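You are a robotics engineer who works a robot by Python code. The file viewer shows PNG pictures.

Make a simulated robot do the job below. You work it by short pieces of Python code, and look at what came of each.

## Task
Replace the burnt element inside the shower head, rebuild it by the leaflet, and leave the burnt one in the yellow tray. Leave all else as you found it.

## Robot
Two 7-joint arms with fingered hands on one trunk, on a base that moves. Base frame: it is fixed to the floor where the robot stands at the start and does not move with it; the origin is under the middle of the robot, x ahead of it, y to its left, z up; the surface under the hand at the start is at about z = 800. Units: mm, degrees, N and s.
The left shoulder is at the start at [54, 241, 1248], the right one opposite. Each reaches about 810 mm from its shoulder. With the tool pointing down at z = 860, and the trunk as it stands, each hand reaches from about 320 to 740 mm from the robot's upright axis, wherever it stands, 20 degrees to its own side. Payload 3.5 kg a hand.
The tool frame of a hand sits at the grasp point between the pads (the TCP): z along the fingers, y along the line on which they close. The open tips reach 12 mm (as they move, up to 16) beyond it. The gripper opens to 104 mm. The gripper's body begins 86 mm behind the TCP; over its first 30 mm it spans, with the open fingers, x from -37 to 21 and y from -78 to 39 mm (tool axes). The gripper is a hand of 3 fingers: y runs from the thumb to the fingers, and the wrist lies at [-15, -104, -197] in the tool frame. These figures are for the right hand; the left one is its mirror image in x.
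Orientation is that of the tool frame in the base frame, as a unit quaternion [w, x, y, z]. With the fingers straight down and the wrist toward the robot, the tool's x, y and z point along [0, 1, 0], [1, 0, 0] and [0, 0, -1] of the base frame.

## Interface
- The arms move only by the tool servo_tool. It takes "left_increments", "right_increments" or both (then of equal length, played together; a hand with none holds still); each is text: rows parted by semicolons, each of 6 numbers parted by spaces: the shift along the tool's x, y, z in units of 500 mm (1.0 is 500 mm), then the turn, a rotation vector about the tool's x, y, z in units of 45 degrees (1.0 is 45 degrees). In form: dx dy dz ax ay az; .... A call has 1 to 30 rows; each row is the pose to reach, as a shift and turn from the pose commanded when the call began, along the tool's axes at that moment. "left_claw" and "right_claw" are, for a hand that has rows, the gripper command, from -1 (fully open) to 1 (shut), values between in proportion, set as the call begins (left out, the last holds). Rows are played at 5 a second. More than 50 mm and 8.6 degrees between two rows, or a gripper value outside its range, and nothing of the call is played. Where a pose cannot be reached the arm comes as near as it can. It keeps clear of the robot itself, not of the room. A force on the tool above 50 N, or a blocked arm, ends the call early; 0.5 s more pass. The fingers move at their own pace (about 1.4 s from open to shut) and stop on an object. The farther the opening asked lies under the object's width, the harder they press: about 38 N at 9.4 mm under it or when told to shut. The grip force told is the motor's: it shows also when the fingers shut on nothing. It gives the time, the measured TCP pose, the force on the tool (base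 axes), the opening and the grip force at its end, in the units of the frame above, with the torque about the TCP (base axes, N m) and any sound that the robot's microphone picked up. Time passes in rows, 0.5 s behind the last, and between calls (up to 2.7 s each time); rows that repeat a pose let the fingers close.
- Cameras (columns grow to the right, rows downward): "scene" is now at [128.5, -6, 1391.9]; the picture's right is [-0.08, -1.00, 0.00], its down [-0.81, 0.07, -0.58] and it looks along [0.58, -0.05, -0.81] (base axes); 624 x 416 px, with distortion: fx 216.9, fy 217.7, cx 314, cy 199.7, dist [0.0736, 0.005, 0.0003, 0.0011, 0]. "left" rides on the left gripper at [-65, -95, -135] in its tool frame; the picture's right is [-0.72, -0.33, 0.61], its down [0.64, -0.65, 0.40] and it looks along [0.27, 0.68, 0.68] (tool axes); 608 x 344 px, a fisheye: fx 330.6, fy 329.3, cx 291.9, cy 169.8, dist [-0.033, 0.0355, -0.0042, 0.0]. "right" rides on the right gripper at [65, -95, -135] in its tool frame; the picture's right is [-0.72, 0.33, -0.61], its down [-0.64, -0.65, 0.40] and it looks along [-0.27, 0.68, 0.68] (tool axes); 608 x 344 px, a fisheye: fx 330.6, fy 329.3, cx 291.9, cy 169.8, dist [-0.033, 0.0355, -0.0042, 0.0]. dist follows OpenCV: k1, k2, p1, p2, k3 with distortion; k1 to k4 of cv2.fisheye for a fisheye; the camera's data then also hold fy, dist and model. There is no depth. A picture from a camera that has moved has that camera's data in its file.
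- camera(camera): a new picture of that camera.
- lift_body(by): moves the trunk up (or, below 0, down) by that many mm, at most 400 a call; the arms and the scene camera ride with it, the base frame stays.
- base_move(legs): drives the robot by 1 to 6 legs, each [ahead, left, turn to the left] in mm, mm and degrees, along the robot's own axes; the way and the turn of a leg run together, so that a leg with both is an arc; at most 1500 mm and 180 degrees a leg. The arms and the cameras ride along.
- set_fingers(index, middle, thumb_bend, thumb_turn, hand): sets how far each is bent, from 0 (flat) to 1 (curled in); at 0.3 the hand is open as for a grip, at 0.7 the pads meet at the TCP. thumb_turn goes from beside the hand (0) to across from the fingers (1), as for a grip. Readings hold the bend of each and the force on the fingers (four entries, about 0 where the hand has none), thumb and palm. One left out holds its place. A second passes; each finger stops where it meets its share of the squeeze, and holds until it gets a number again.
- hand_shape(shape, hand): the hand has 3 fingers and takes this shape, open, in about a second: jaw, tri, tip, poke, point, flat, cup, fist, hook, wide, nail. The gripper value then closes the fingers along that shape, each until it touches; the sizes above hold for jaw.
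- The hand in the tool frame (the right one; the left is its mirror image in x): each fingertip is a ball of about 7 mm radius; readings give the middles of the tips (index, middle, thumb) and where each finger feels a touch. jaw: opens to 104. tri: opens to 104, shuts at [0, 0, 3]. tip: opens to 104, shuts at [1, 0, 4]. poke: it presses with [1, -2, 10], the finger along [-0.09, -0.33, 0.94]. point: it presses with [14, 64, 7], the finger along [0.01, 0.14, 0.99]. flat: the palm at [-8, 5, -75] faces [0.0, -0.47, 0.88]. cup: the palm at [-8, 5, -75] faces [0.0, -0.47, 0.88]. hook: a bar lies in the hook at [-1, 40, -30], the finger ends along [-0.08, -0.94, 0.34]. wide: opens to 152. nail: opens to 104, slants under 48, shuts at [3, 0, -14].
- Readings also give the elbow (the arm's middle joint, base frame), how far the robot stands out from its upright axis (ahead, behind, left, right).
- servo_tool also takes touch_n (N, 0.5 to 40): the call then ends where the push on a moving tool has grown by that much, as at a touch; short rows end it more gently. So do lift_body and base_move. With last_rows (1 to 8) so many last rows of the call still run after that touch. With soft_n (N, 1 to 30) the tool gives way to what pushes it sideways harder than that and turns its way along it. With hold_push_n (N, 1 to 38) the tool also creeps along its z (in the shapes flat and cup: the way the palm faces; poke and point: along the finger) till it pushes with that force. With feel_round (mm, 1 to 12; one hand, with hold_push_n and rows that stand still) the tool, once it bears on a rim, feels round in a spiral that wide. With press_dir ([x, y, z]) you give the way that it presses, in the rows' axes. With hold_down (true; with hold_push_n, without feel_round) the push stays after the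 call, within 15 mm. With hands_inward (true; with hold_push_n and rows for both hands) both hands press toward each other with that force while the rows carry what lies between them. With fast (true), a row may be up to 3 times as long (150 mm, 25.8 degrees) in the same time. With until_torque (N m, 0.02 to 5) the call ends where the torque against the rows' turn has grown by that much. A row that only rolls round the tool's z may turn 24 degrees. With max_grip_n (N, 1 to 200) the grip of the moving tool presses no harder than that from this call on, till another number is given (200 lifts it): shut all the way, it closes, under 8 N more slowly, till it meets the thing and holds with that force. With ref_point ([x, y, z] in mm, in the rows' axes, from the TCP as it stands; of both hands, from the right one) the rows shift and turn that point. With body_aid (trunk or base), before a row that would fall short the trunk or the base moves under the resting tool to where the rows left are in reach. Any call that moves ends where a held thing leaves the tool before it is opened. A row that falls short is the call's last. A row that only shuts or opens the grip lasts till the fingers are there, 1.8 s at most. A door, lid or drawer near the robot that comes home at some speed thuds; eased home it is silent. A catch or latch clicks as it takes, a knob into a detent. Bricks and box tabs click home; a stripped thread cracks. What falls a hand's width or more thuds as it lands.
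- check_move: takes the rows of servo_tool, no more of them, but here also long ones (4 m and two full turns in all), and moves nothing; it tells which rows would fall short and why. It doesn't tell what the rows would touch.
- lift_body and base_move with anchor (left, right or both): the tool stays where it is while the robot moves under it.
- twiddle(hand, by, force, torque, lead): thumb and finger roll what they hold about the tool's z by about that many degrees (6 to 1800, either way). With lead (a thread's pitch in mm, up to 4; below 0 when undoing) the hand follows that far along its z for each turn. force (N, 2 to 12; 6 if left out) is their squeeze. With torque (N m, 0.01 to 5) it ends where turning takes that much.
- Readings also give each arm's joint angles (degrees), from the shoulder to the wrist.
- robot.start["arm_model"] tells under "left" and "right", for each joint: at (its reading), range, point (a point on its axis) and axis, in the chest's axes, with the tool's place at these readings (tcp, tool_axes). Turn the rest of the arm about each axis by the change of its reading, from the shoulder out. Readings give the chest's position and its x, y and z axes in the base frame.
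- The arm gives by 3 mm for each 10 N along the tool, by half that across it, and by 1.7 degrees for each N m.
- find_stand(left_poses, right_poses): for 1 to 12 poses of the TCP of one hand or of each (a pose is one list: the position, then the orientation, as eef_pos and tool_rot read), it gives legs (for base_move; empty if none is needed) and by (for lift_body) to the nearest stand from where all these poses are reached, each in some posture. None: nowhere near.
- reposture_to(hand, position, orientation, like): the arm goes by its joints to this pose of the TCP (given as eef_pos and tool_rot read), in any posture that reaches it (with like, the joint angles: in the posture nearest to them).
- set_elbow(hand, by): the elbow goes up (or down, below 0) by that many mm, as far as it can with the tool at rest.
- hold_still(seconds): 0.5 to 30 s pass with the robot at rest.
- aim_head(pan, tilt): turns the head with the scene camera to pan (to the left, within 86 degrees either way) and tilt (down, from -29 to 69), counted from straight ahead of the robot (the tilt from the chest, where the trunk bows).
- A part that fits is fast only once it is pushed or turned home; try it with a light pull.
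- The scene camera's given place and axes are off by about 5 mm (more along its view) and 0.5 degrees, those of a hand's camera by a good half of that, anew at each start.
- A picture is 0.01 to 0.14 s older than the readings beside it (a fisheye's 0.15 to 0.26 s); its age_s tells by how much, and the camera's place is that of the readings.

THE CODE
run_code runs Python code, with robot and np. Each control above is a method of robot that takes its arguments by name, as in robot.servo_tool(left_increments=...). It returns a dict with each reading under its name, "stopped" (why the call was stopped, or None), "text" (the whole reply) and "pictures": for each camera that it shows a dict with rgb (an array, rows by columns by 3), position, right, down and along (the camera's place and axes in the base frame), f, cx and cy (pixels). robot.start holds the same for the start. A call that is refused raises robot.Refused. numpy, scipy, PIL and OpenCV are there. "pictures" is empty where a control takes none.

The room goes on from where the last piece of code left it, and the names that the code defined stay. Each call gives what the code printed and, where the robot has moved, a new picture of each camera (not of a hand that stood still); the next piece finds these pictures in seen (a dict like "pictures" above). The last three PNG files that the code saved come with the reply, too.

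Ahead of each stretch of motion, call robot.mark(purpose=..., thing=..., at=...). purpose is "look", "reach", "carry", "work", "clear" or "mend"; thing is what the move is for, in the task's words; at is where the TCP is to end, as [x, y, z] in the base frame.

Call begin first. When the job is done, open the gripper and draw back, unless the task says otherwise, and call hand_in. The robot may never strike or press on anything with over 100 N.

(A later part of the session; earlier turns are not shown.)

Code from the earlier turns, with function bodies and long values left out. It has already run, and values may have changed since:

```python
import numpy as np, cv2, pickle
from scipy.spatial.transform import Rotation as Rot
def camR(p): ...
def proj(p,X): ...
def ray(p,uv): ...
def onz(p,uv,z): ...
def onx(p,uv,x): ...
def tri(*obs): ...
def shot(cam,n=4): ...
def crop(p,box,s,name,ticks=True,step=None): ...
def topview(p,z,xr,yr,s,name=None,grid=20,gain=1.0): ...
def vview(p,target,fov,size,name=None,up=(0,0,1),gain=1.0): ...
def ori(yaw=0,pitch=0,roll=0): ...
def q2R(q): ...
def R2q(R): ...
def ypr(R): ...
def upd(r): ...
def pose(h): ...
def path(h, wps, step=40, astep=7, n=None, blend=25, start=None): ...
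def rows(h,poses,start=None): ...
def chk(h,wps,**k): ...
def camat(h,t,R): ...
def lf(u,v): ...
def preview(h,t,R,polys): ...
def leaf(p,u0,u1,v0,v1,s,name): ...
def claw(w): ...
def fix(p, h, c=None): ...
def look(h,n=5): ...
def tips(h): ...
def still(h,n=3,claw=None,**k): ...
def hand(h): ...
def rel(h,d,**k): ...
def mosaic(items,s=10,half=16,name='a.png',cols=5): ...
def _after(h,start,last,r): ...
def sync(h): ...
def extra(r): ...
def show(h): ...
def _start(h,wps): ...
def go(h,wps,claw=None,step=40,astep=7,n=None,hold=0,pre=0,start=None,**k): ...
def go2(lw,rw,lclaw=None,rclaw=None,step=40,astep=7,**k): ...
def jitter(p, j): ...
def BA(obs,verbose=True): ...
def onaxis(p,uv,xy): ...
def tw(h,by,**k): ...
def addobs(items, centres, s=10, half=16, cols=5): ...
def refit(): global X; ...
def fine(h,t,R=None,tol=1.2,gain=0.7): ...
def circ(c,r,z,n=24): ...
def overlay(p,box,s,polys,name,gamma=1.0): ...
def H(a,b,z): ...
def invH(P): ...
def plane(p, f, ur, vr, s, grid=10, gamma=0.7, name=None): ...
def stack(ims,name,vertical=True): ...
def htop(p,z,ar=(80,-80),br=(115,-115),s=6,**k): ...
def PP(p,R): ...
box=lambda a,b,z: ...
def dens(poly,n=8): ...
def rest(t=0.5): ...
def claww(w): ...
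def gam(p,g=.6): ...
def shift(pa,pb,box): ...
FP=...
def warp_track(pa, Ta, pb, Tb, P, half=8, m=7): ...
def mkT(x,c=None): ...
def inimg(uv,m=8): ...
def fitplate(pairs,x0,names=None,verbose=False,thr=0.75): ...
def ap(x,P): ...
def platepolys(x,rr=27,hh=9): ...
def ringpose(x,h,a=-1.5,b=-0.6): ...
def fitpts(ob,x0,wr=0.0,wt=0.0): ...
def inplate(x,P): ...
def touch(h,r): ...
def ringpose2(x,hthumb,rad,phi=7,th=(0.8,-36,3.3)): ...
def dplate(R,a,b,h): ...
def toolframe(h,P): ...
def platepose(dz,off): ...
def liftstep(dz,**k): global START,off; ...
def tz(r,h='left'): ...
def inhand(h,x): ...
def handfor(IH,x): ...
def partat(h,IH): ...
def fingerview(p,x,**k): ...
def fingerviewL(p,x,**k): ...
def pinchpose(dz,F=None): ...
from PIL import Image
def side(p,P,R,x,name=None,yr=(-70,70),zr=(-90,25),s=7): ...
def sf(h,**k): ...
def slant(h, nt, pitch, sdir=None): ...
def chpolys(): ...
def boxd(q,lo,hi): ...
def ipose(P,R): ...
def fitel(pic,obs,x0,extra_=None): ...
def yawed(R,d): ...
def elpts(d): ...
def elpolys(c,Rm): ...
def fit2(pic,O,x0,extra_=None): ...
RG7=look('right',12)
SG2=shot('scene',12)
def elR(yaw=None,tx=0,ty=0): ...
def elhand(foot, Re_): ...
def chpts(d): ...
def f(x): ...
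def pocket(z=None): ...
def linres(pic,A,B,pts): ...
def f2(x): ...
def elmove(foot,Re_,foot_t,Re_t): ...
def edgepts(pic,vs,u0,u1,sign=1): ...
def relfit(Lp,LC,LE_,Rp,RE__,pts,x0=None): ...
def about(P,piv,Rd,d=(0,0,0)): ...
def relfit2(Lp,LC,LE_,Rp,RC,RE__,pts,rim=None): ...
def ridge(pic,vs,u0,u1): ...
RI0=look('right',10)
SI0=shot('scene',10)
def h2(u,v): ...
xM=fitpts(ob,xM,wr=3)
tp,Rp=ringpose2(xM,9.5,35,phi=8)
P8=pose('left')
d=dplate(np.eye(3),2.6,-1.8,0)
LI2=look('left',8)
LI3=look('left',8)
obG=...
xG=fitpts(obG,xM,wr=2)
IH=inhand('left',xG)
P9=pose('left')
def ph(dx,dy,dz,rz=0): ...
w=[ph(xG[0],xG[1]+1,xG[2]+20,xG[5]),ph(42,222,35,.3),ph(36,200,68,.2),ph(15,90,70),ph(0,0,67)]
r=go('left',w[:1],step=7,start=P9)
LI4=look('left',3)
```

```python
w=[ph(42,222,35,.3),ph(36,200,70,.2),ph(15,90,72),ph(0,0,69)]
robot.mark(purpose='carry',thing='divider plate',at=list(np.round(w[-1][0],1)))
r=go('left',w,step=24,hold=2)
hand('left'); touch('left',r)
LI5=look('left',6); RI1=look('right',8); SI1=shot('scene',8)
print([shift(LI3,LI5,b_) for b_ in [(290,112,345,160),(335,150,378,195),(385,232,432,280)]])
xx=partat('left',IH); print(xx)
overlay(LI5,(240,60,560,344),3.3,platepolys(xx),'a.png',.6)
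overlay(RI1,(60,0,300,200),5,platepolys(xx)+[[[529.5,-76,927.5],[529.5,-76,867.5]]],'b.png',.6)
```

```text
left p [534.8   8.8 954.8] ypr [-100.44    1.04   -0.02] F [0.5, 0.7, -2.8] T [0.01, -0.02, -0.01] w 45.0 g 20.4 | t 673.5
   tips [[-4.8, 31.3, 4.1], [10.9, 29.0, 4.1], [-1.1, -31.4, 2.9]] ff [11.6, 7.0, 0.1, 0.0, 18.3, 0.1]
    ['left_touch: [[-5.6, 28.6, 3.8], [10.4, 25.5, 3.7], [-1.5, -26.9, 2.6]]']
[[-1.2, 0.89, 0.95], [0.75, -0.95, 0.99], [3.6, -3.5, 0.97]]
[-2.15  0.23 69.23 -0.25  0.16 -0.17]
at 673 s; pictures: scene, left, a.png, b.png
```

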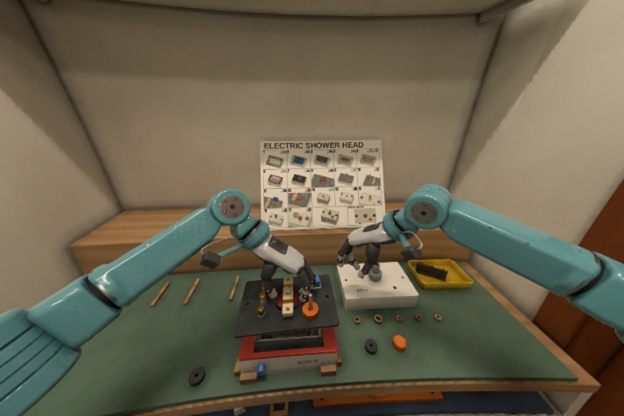

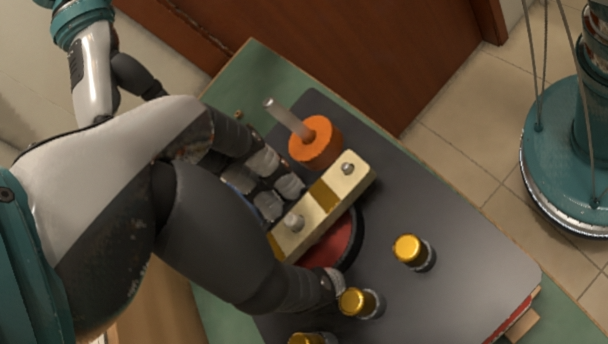

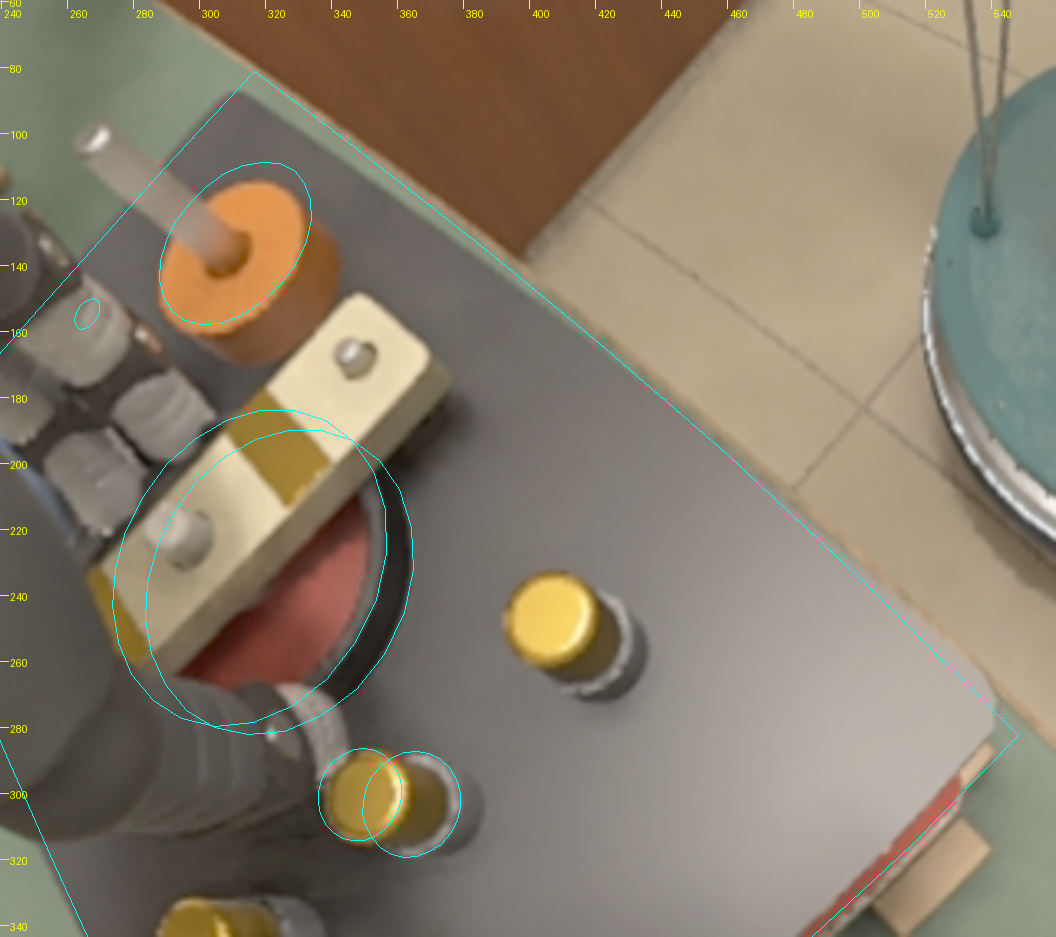

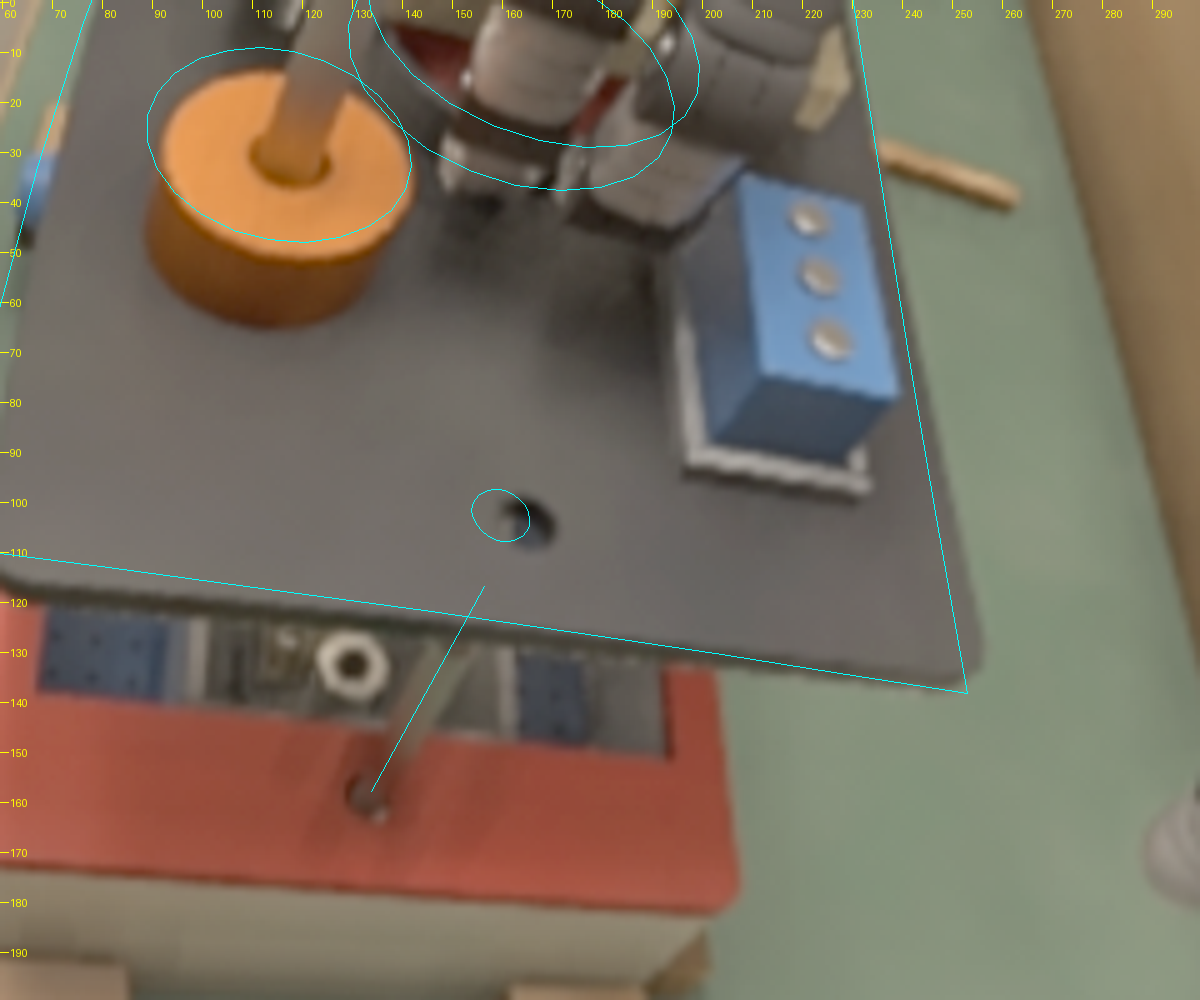

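```python
SI1=shot('scene',16); RI1=look('right',10); LI5=look('left',10)
print(SI1['position'],SI0['position'],shift(SI0,SI1,(230,360,345,385)),shift(SI0,SI1,(345,310,420,355)))
crop(gam(SI1,.55),(228,268,348,350),10,'a.png')
obR=[(RI1,'s1',(221.5,43.3)),(RI1,'s2',(223.3,54.7)),(RI1,'s3',(225.7,67.3)),(RI1,'hR',(164.8,103.7))]
obL=[(LI5,'sh',(267.7,101.3)),(LI5,'p1',(346,167.5)),(LI5,'st',(292,221)),(LI5,'b1',(406,246.5)),(LI5,'b2',(349,300))]
mosaic([(n,p_,uv) for p_,n,uv in obR+obL],s=8,half=16,name='b.png')
xx=fitpts(obR+obL,xx)
```

```text
[ 186.9   -9.9 1334.5] [ 186.4  -10.  1335.4] [0.03, 0.01, 0.99] [0.17, -0.1, 0.99]
shift [-1.29, 0.08, 68.6] rot [-0.65, 0.04, 1.23] res [0.3, 0.3, 0.4, 0.6, 0.7, 1.6, 2.1, 0.2, 0.6]
at 673 s; pictures: a.png, b.png
```

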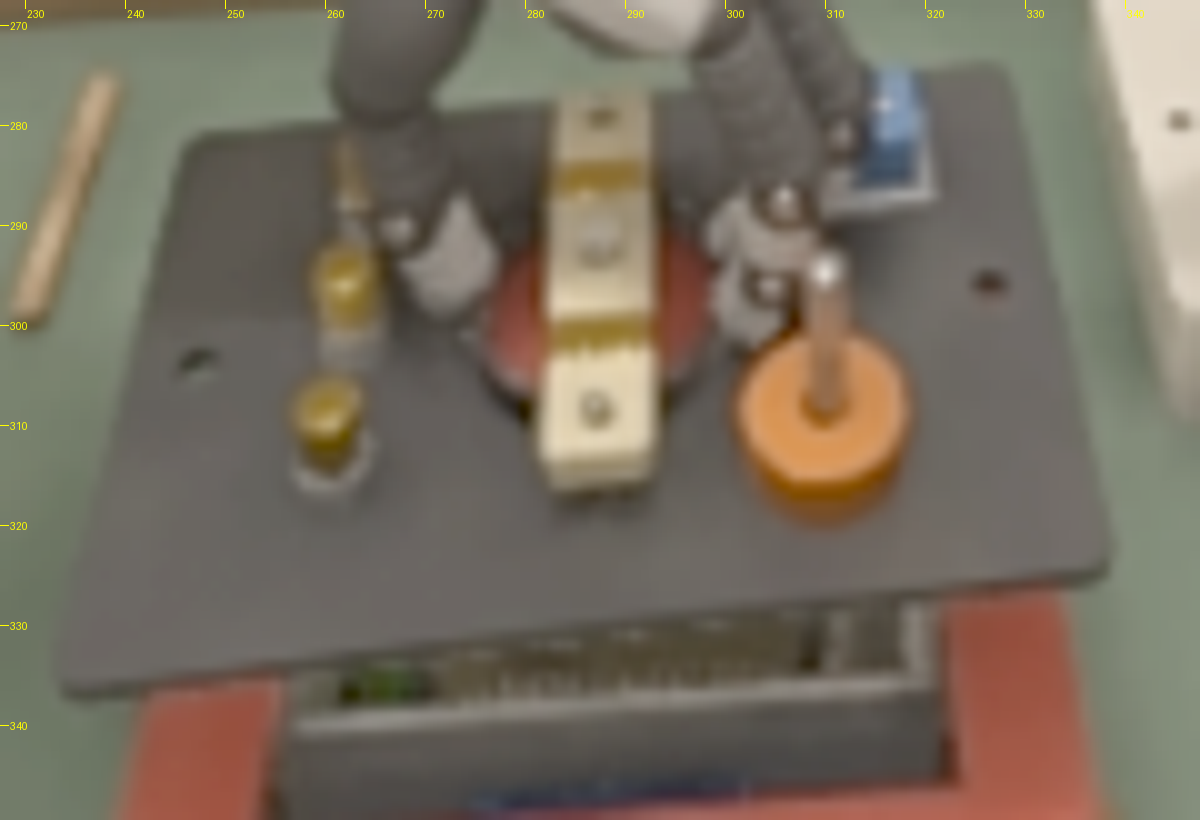

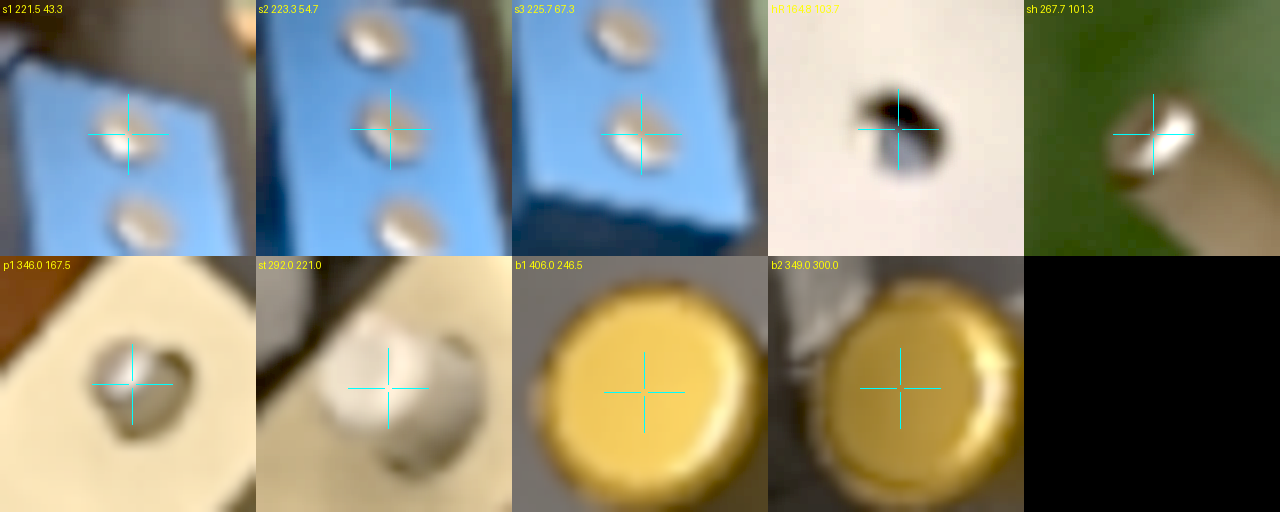

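```python
NLt=np.array([536.3,93.6,927.5]); NRt=np.array([529.5,-76,927.5])
def blob(p,uv,r=3,dark=True,thr=0.35):
    g=p['rgb'].astype(float).mean(2); u0,v0=int(round(uv[0])),int(round(uv[1])); a=g[v0-r:v0+r+1,u0-r:u0+r+1]
    bg=np.median(np.r_[a[0],a[-1],a[:,0],a[:,-1]]); w_=(bg-a) if dark else (a-bg); w_=np.clip(w_-thr*w_.max(),0,None)
    V,U=np.mgrid[v0-r:v0+r+1,u0-r:u0+r+1]; return np.array([(U*w_).sum(),(V*w_).sum()])/w_.sum()
items=[('NL',SG2,proj(SG2,NLt)),('NR',SG2,proj(SG2,NRt)),('NLb',SG2,proj(SG2,NLt-[0,0,60])),('NRb',SG2,proj(SG2,NRt-[0,0,60])),('hL',SI1,blob(SI1,(247.3,303.6))),('hR',SI1,blob(SI1,(326.4,295.7))),('NR',RG7,proj(RG7,NRt)),('NR',RI0,proj(RI0,NRt))]
mosaic(items,s=18,half=8,name='a.png',cols=4)
print(SG2['position'],RG7['position'],RI0['position'],RI1['position'],shift(RI0,RI1,(60,250,200,340)))
```

```text
[ 187.2  -10.  1333.3] [ 468.94 -188.85 1097.89] [ 468.14 -189.65 1096.79] [ 468.34 -189.45 1096.79] [-0.11, -0.0, 1.0]
at 673 s; pictures: a.png
```

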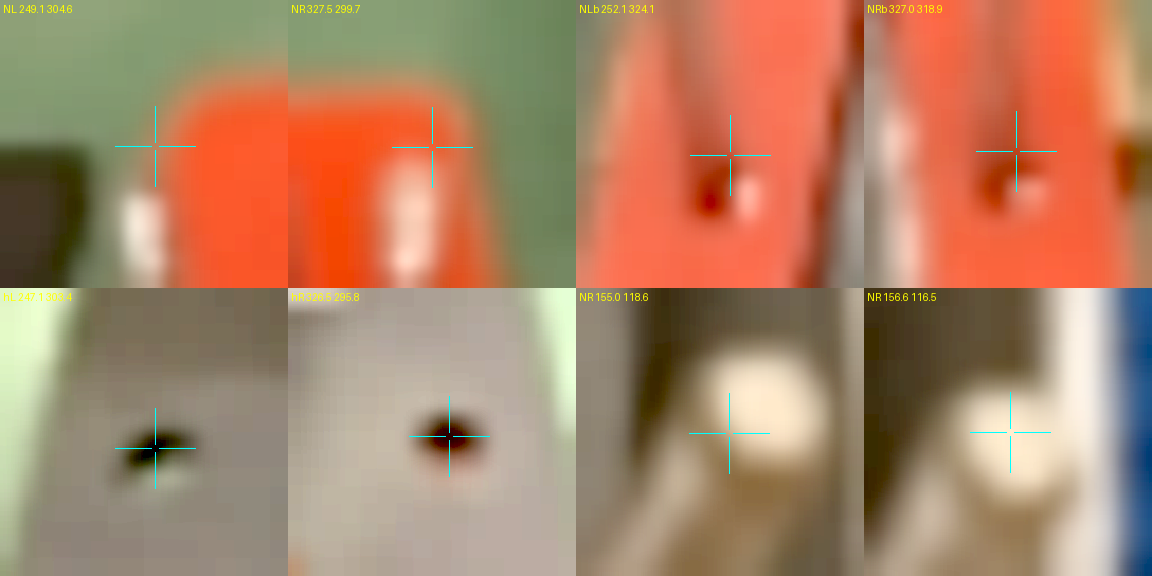

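```python
def edgeline(p,z,fixed,rng,scan,along='a',sign=1,ch=None):
    # edge points in head frame on plane z; scan across the edge
    out=[]
    g=p['rgb'].astype(np.float32); g=g.mean(2) if ch is None else g[...,0]-g[...,1]
    for t_ in rng:
        ss=np.arange(scan[0],scan[1],0.1)
        X=H(np.full_like(ss,t_),ss,z) if along=='a' else H(ss,np.full_like(ss,t_),z)
        uv=proj(p,X).astype(np.float32); v=cv2.remap(g,uv[None,:,0],uv[None,:,1],cv2.INTER_CUBIC)[0]
        d=sign*np.gradient(cv2.GaussianBlur(v[None],(0,0),4)[0]); i=np.argmax(d[8:-8])+8; out.append((t_,ss[i]))
    out=np.array(out); k=np.polyfit(out[:,0],out[:,1],1); return k,np.std(out[:,1]-np.polyval(k,out[:,0]))
zp=872+xx[2]+0.9
k,sd=edgeline(RI1,zp,0,np.arange(-55,-5,3),(-104,-94),'a',1); print('plate right edge',np.degrees(k[0]),k[1],sd)
k,sd=edgeline(RI1,zp,0,np.arange(-55,56,3),(-104,-94),'a',1); print('plate right edge all',np.degrees(k[0]),k[1],sd)
k,sd=edgeline(RI1,zp-.5,0,np.arange(-90,-25,3),(60,72),'b',1); print('plate far edge',-np.degrees(k[0]),k[1],sd)
k,sd=edgeline(RI1,867.5,0,np.arange(-55,56,3),(-105,-94),'a',1,ch=1); print('gasket right edge',np.degrees(k[0]),k[1],sd)
k,sd=edgeline(RI0,867.5,0,np.arange(-90,90,3),(60,72),'b',-1,ch=1); print('gasket far edge',-np.degrees(k[0]),k[1],sd)
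print('hole R',invH(onz(RI1,(164.8,103.7),zp)),'stud R',invH(onz(RI1,(156.6,117),927.5)),invH(onz(RI0,(141.3,14.5),867.5)),invH(onz(RI0,(133,158.7),867.5)))
print(ap(xx,FP['hL'])-NLt,ap(xx,FP['hR'])-NRt)
for nm,uv,z in [('hL',(247.3,303.9),zp-1.9),('hR',(326.5,296.2),zp),('gL',(251.9,326.6),867.5),('gR',(326.7,321.2),867.5)]: print(nm,invH(onz(SI1,uv,z+5.9)))
htop(RI1,zp,ar=(80,-80),br=(0,-130),s=6,name='a.png')
```

```text
plate right edge 2.2890225638802204 -99.62622549019638 0.09010278636493838
plate right edge all 2.512972785661367 -99.50208629682338 0.1547077543452291
plate far edge 2.6776853102011122 62.80694522868441 0.17925923694780166
gasket right edge 0.22911067199004434 -101.66086612928736 0.1430664430437424
gasket far edge 0.1408381947093867 63.99297953135138 0.24768150316604473
hole R [  0.65 -84.3  941.5 ] stud R [ -0.02 -85.18 927.5 ] [ -1.58  83.39 867.5 ] [ -0.99 -85.97 867.5 ]
[-3.63  0.9  12.13] [ 0.41  0.74 14.06]
hL [-12.76  84.04 945.5 ]
hR [ -7.7  -81.37 947.4 ]
gL [ -9.66  82.83 873.4 ]
gR [ -9.41 -83.13 873.4 ]
at 673 s; pictures: a.png
```

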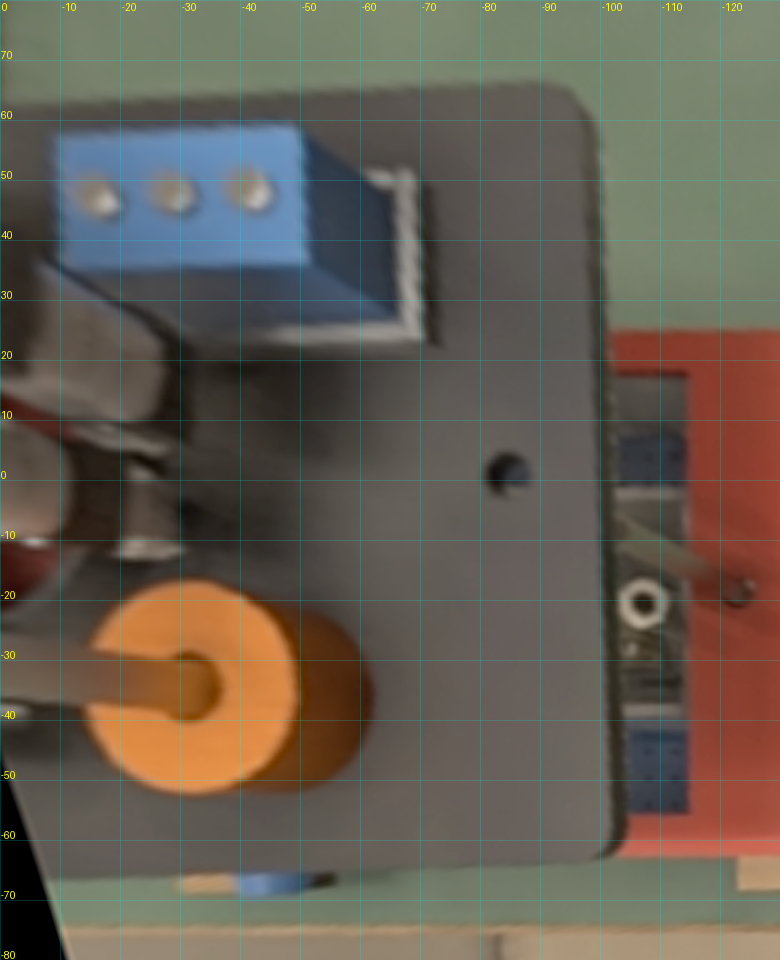

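```python
Pa=pose('left'); hRw=onz(RI1,(164.8,103.7),zp)
Rd=Rot.from_euler('z',-1.95,degrees=True).as_matrix()@Rot.from_euler('x',1.5,degrees=True).as_matrix()
stR=onz(RI1,(156.6,117),927.5)
tg=about(Pa,hRw,Rd,[stR[0]-hRw[0],stR[1]-hRw[1],932.3-zp]); print(tg[0]-Pa[0])
robot.mark(purpose='carry',thing='divider plate',at=list(np.round(tg[0],1)))
r=go('left',[tg],step=3,astep=1,touch_n=1.5,hold=2,start=Pa)
hand('left'); touch('left',r); print(pose('left')[0]-Pa[0])
LI6=look('left',8); RI2=look('right',10); SI2=shot('scene',12)
print([shift(LI5,LI6,b_) for b_ in [(290,112,345,160),(335,150,378,195),(385,232,432,280)]])
overlay(RI2,(130,90,190,150),14,[circ(stR,2.5,927.5),circ(stR,3.75,932.3)],'a.png',.6)
crop(gam(SI2,.55),(228,278,348,350),10,'b.png')
```

```text
[ 2.15 -1.44 -7.  ]
left p [537.8   7.4 947.8] ypr [-102.4    -0.43   -0.28] F [-0.8, 0.0, -2.6] T [0.01, 0.03, -0.01] w 44.8 g 20.1 | t 674.8
   tips [[-4.8, 31.3, 4.1], [10.9, 29.0, 4.1], [-0.2, -30.4, 3.4]] ff [11.5, 7.7, 0.1, 0.1, 18.6, 0.0]
    ['left_touch: [[-5.2, 28.0, 4.0], [9.9, 24.4, 4.3], [-0.4, -26.3, 2.5]]']
[ 3.  -1.4 -7. ]
[[1.24, 0.18, 0.99], [-0.19, 1.75, 0.99], [-2.49, 4.1, 0.98]]
at 675 s; pictures: scene, left, a.png, b.png
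```

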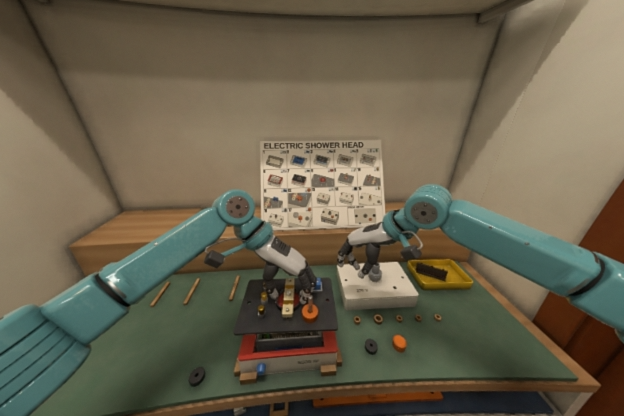

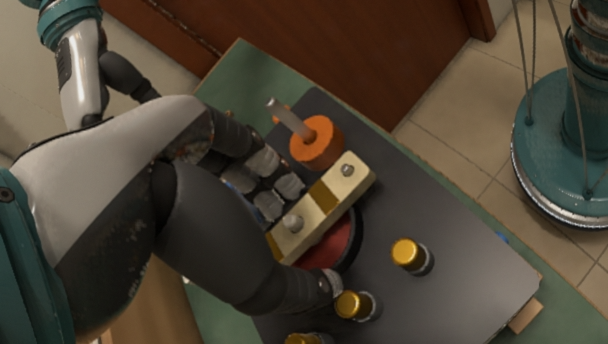

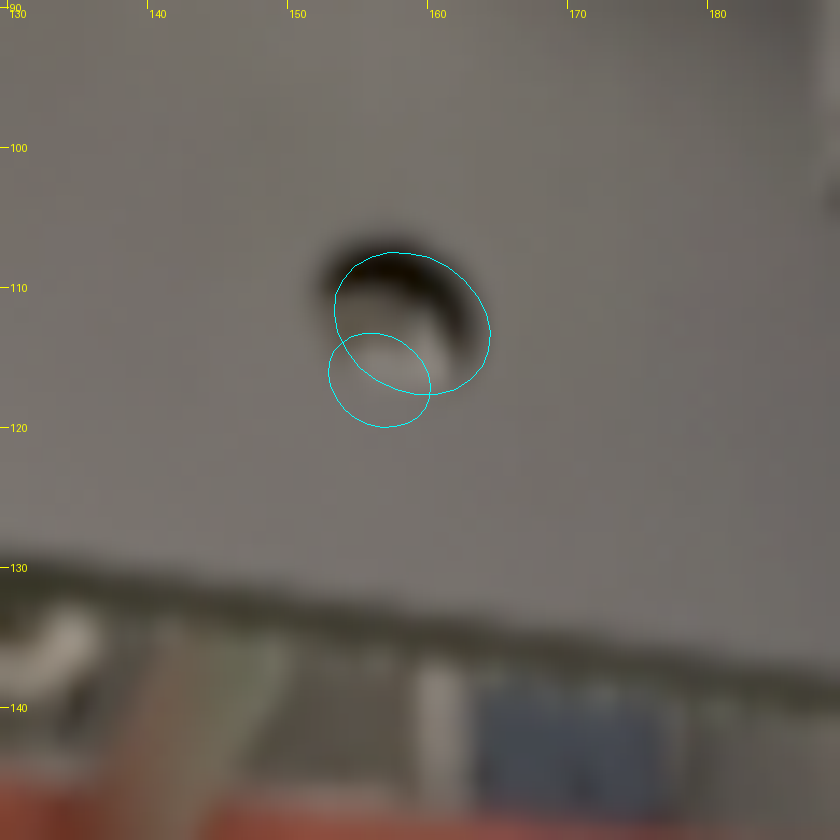

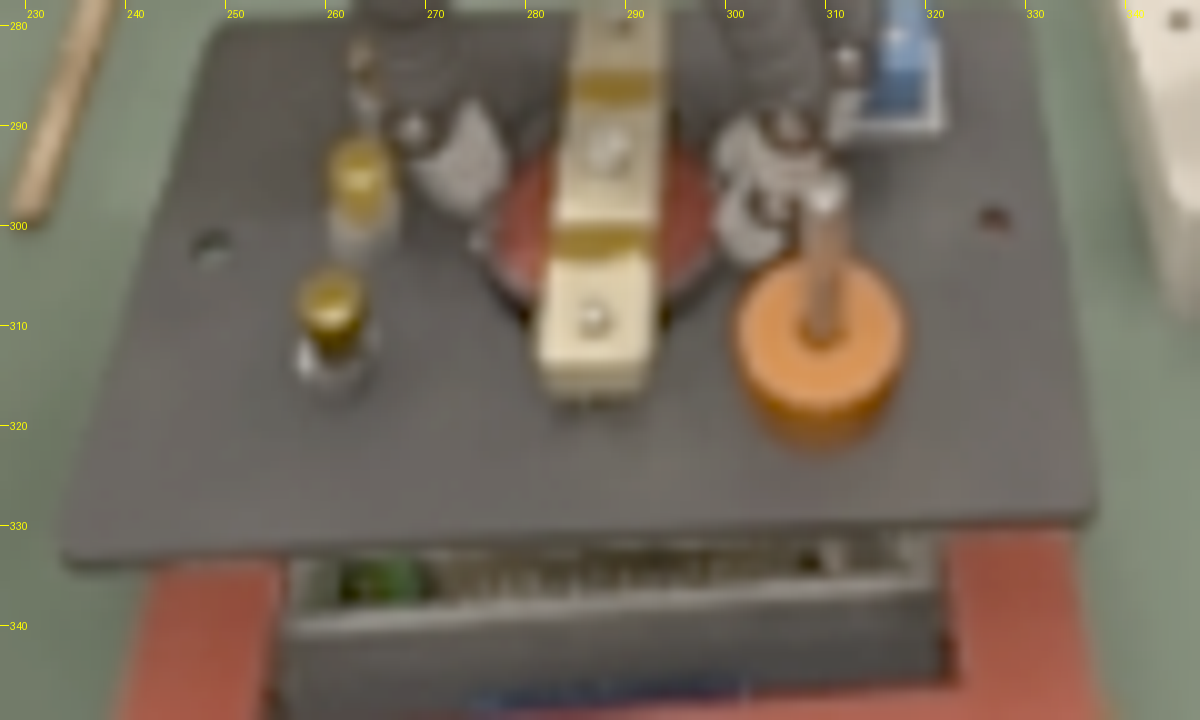

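```python
def platemeas(Rp_,Sp,zR,huv,suv=None):
    k1,sd1=edgeline(Rp_,zR,0,np.arange(-55,56,3),(-105,-94),'a',1)
    k2,sd2=edgeline(Rp_,zR,0,np.arange(-90,-25,3),(58,73),'b',1)
    print('right edge',round(np.degrees(k1[0]),2),round(k1[1],2),round(sd1,2),'far edge',round(-np.degrees(k2[0]),2),round(k2[1],2),round(sd2,2))
    print('hole R - stud',invH(onz(Rp_,huv,zR))-invH(onz(Rp_,(156.6,117),927.5)))
platemeas(RI2,SI2,932.3,(157.8,111.7))
obR=[(RI2,n,warp_track(RI1,mkT(xx),RI2,mkT(partat('left',IH)+[0.5,0,-.5,0,0,0]),FP[n],half=5,m=6)[0]) for n in ('s1','s2','s3')]+[(RI2,'hR',(157.8,111.7))]
obL=[(LI6,'sh',(269.8,100.7)),(LI6,'p1',(346,169.3)),(LI6,'st',(291.3,221.3)),(LI6,'b1',(403.6,250.6)),(LI6,'b2',(345.7,303.5))]
mosaic([(n,p_,uv) for p_,n,uv in obR+obL],s=8,half=16,name='b.png')
x2=fitpts(obR+obL,xx); print(ap(x2,FP['hL'])-NLt,ap(x2,FP['hR'])-NRt)
for nm,uv,z in [('hL',(248.7,302.3),ap(x2,FP['hL'])[2]),('hR',(326.9,299.7),932.3)]: print(nm,invH(onz(SI2,uv,z+5.9)))
```

```text
right edge -0.94 -100.02 0.73 far edge -1.69 67.57 0.21
hole R - stud [-0.78  0.78  4.8 ]
shift [1.66, -0.87, 61.44] rot [0.2, -0.78, -1.98] res [0.5, 0.3, 0.2, 0.8, 1.6, 2.1, 2.2, 0.5, 2.0]
[ 4.07 -0.25  6.3 ] [-1.39 -0.01  5.57]
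hL [ -4.17  83.64 939.7 ]
hR [ -8.62 -82.39 938.2 ]
at 675 s; pictures: b.png
```

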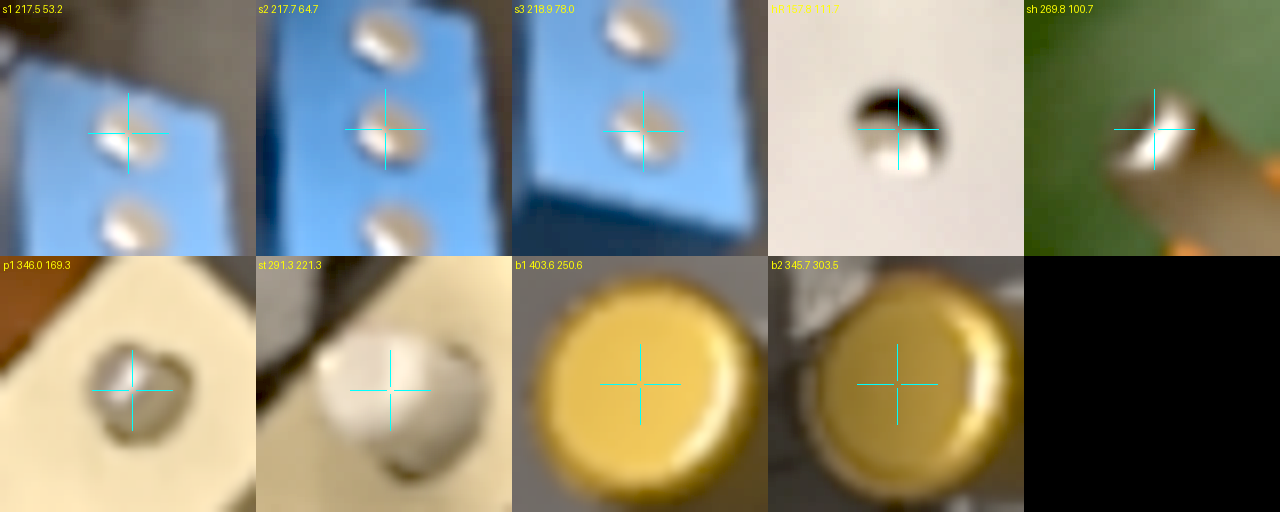

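```python
Pb=pose('left'); hRw=onz(RI2,(157.8,111.7),932.8); stR=onz(RI2,(156.6,117),927.5)
Rd=Rot.from_euler('z',1.7,degrees=True).as_matrix()@Rot.from_euler('x',1.5,degrees=True).as_matrix()
dd=np.array([stR[0]-hRw[0],stR[1]-hRw[1],0]); print(dd)
t1=about(Pb,hRw,Rd,dd+[0,0,-0.5]); t2=about(Pb,hRw,Rd,dd+[0,0,-5.5])
robot.mark(purpose='carry',thing='divider plate',at=list(np.round(t2[0],1)))
ps=path('left',[t1],n=2,start=Pb)+path('left',[t2],n=3,start=t1)+[t2]*2
r=upd(robot.servo_tool(left_increments=rows('left',ps,Pb),touch_n=1.8)); sync('left'); show('left'); extra(r)
hand('left'); touch('left',r); print(pose('left')[0]-Pb[0],t2[0]-Pb[0])
LI7=look('left',8); RI3=look('right',10); SI3=shot('scene',12)
print([shift(LI6,LI7,b_) for b_ in [(290,112,345,160),(335,150,378,195),(385,232,432,280)]])
overlay(RI3,(130,90,190,150),14,[circ(stR,2.5,927.5),circ(stR,3.75,927.5)],'a.png',.6)
crop(gam(SI3,.55),(228,278,348,350),10,'b.png')
```

```text
[ 0.93 -0.47  0.  ]
left p [538.1   7.  945.1] ypr [-100.56   -2.04   -0.3 ] F [0.0, 0.7, -2.7] T [-0.02, 0.03, 0.03] w 44.7 g 20.1 | t 676.4
   tips [[-4.8, 31.3, 4.1], [10.9, 29.0, 4.1], [-0.2, -30.4, 3.4]] ff [11.3, 7.4, 0.1, 0.0, 18.9, 0.0]
    ['left_touch: [[-5.5, 28.1, 4.0], [10.2, 25.5, 3.5], [-0.1, -26.6, 3.0]]']
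[ 0.3 -0.4 -2.7] [-1.54 -0.65 -3.32]
[[0.41, 0.12, 0.99], [0.25, 0.36, 0.99], [0.05, 0.9, 0.99]]
at 676 s; pictures: scene, left, a.png, b.png
```

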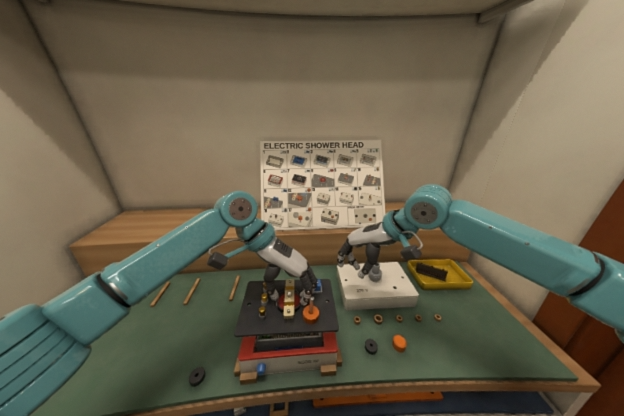

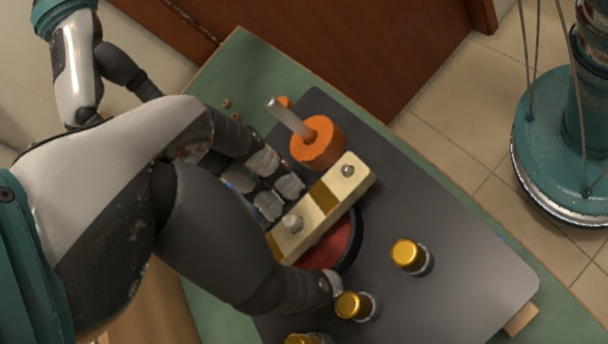

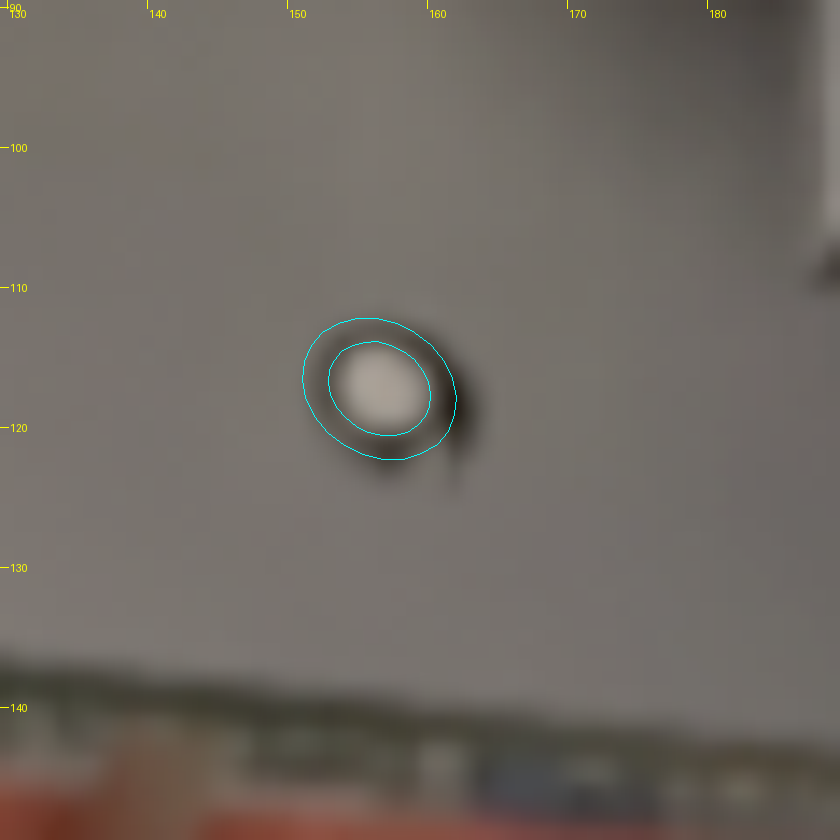

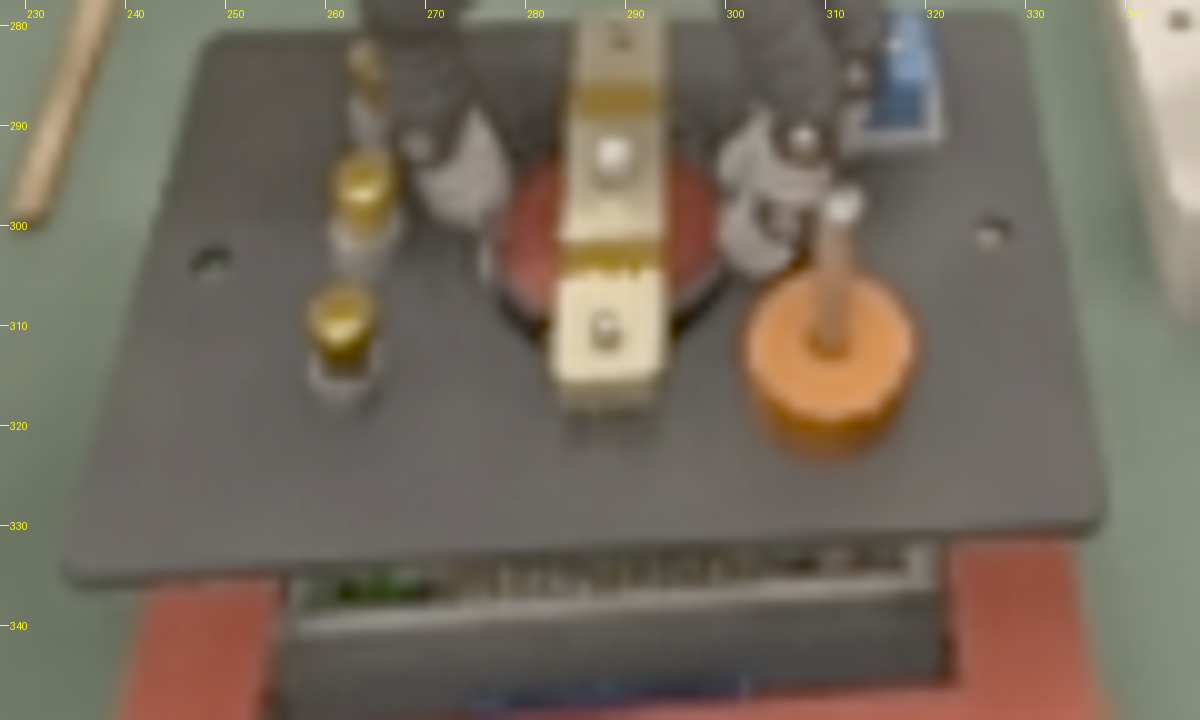

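```python
platemeas(RI3,SI3,927.3,(157.4,117.7))
obR=[(RI3,n,warp_track(RI2,mkT(x2),RI3,mkT(x2+[0,0,-3,1.5,0,1.7]),FP[n],half=5,m=6)[0]) for n in ('s1','s2','s3')]+[(RI3,'hR',(157.4,117.7))]
obL=[(LI7,n,np.array(uv)+d_) for (_,n,uv),d_ in zip(obL,[(.4,.1),(.25,.36),(.2,.5),(.05,.9),(0,.9)])]
x3=fitpts(obR+obL,x2); print(ap(x3,FP['hL'])-NLt,ap(x3,FP['hR'])-NRt)
for nm,uv,z in [('hL',(248.5,303.8),ap(x3,FP['hL'])[2]),('hR',(326.6,300.8),ap(x3,FP['hR'])[2])]: print(nm,invH(onz(SI3,uv,z+5.9)))
# stud axes in the scene picture
for nm,pic,box_ in [('L',SG2,(242,303,256,322)),('R',SG2,(320,297,333,316))]:
    g=pic['rgb'].astype(float)
ims=[]
for pic in (SG2,SI3):
    for box_ in [(241,297,257,317),(318,294,334,314)]:
        crop(gam(pic,.6),box_,26,'t.png',step=2); ims.append(Image.open('t.png').copy())
stack([ims[0],ims[2],ims[1],ims[3]],'a.png',vertical=False)
```

```text
right edge 0.73 -101.32 0.17 far edge -1.25 68.13 0.21
hole R - stud [ 0.61 -0.3  -0.2 ]
shift [1.18, -1.15, 57.55] rot [1.61, -1.09, -0.36] res [0.3, 0.3, 0.3, 0.4, 1.5, 2.2, 2.4, 0.5, 2.3]
[ 1.18 -0.42  4.51] [ 0.54 -0.39 -0.4 ]
hL [ -6.27  83.97 937.91]
hR [ -6.88 -81.88 933.  ]
at 676 s; pictures: t.png, a.png
```

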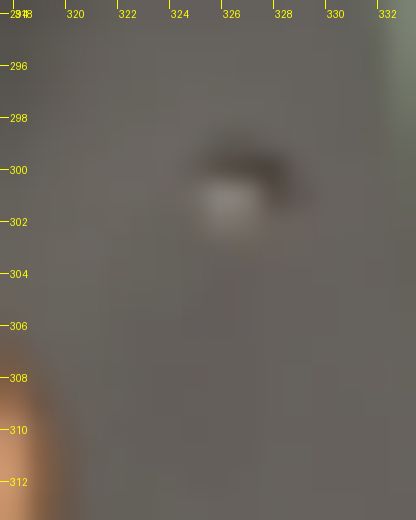

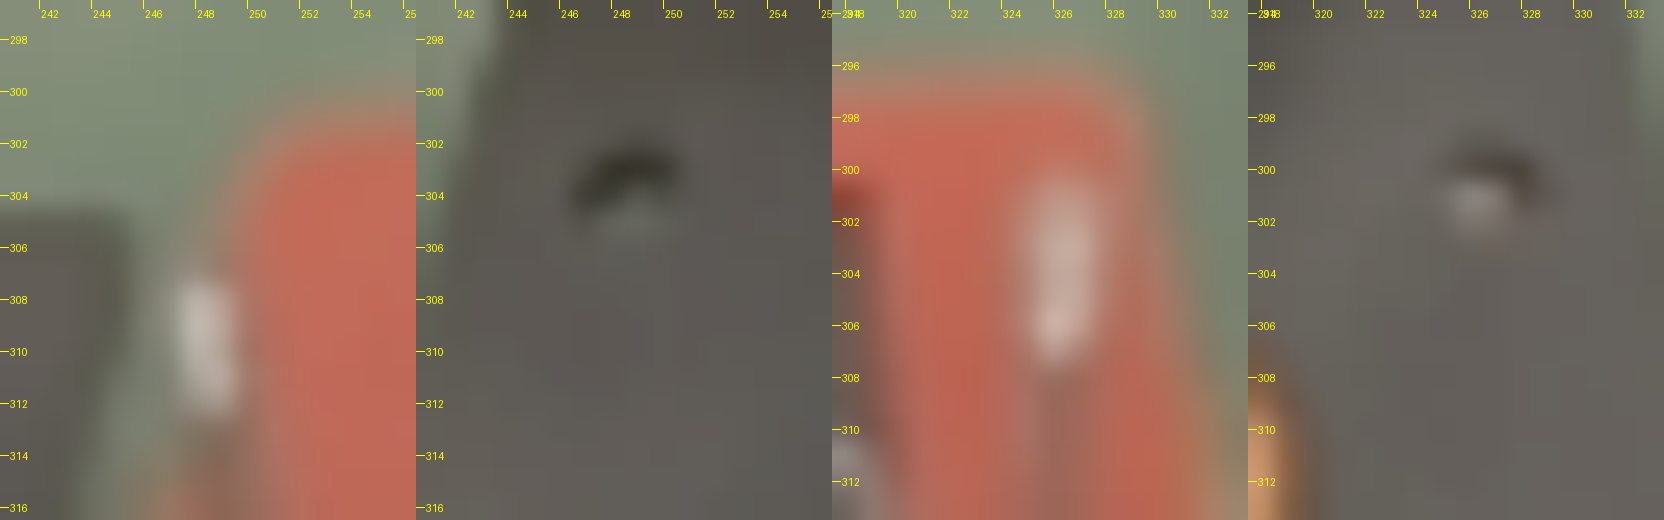

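```python
Pc=pose('left'); piv=onz(RI3,(157.4,117.7),926)
R1d=Rot.from_euler('z',0.4,degrees=True).as_matrix(); R2d=R1d@Rot.from_euler('xy',[-1.5,0.9],degrees=True).as_matrix()
t1=about(Pc,piv,R1d,[-0.4,0.3,0]); t2=about(Pc,piv,R2d,[-0.4,0.3,-4])
robot.mark(purpose='carry',thing='divider plate',at=list(np.round(t2[0],1)))
ps=path('left',[t1],n=1,start=Pc)+[t1]+path('left',[t2],n=5,start=t1)+[t2]*2
r=upd(robot.servo_tool(left_increments=rows('left',ps,Pc),touch_n=1.8)); sync('left'); show('left'); extra(r)
hand('left'); touch('left',r); print(pose('left')[0]-Pc[0],t2[0]-Pc[0])
LI8=look('left',8); RI4=look('right',10); SI4=shot('scene',12)
print([shift(LI7,LI8,b_) for b_ in [(290,112,345,160),(335,150,378,195),(385,232,432,280)]])
overlay(RI4,(130,90,190,150),10,[circ(stR,2.5,927.5)],'a.png',.6)
crop(gam(SI4,.55),(228,278,348,350),10,'b.png')
```

```text
left p [536.2   6.9 941.7] ypr [-99.99  -0.85  -0.76] F [0.1, -0.4, -1.2] T [0.13, -0.01, 0.0] w 44.4 g 20.3 | t 678.3
   >> stopped in row 7 (left hand): the force on the tool changed by as much as was asked; the commanded pose now lies on the row's line, as far along as the tool got
   tips [[-4.8, 31.3, 4.1], [10.9, 29.0, 4.1], [-0.2, -30.4, 3.4]] ff [11.7, 7.2, 0.1, 0.1, 20.6, 0.1]
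    ['left_touch: [[-5.1, 28.3, 4.3], [9.3, 25.4, 4.1], [-0.6, -27.4, 4.6]]']
[-1.9 -0.1 -3.4] [-0.72  0.82 -6.29]
[[-1.05, -0.47, 0.97], [-1.77, -0.7, 0.99], [-2.65, -0.23, 0.96]]
at 678 s; pictures: scene, a.png, b.png
```

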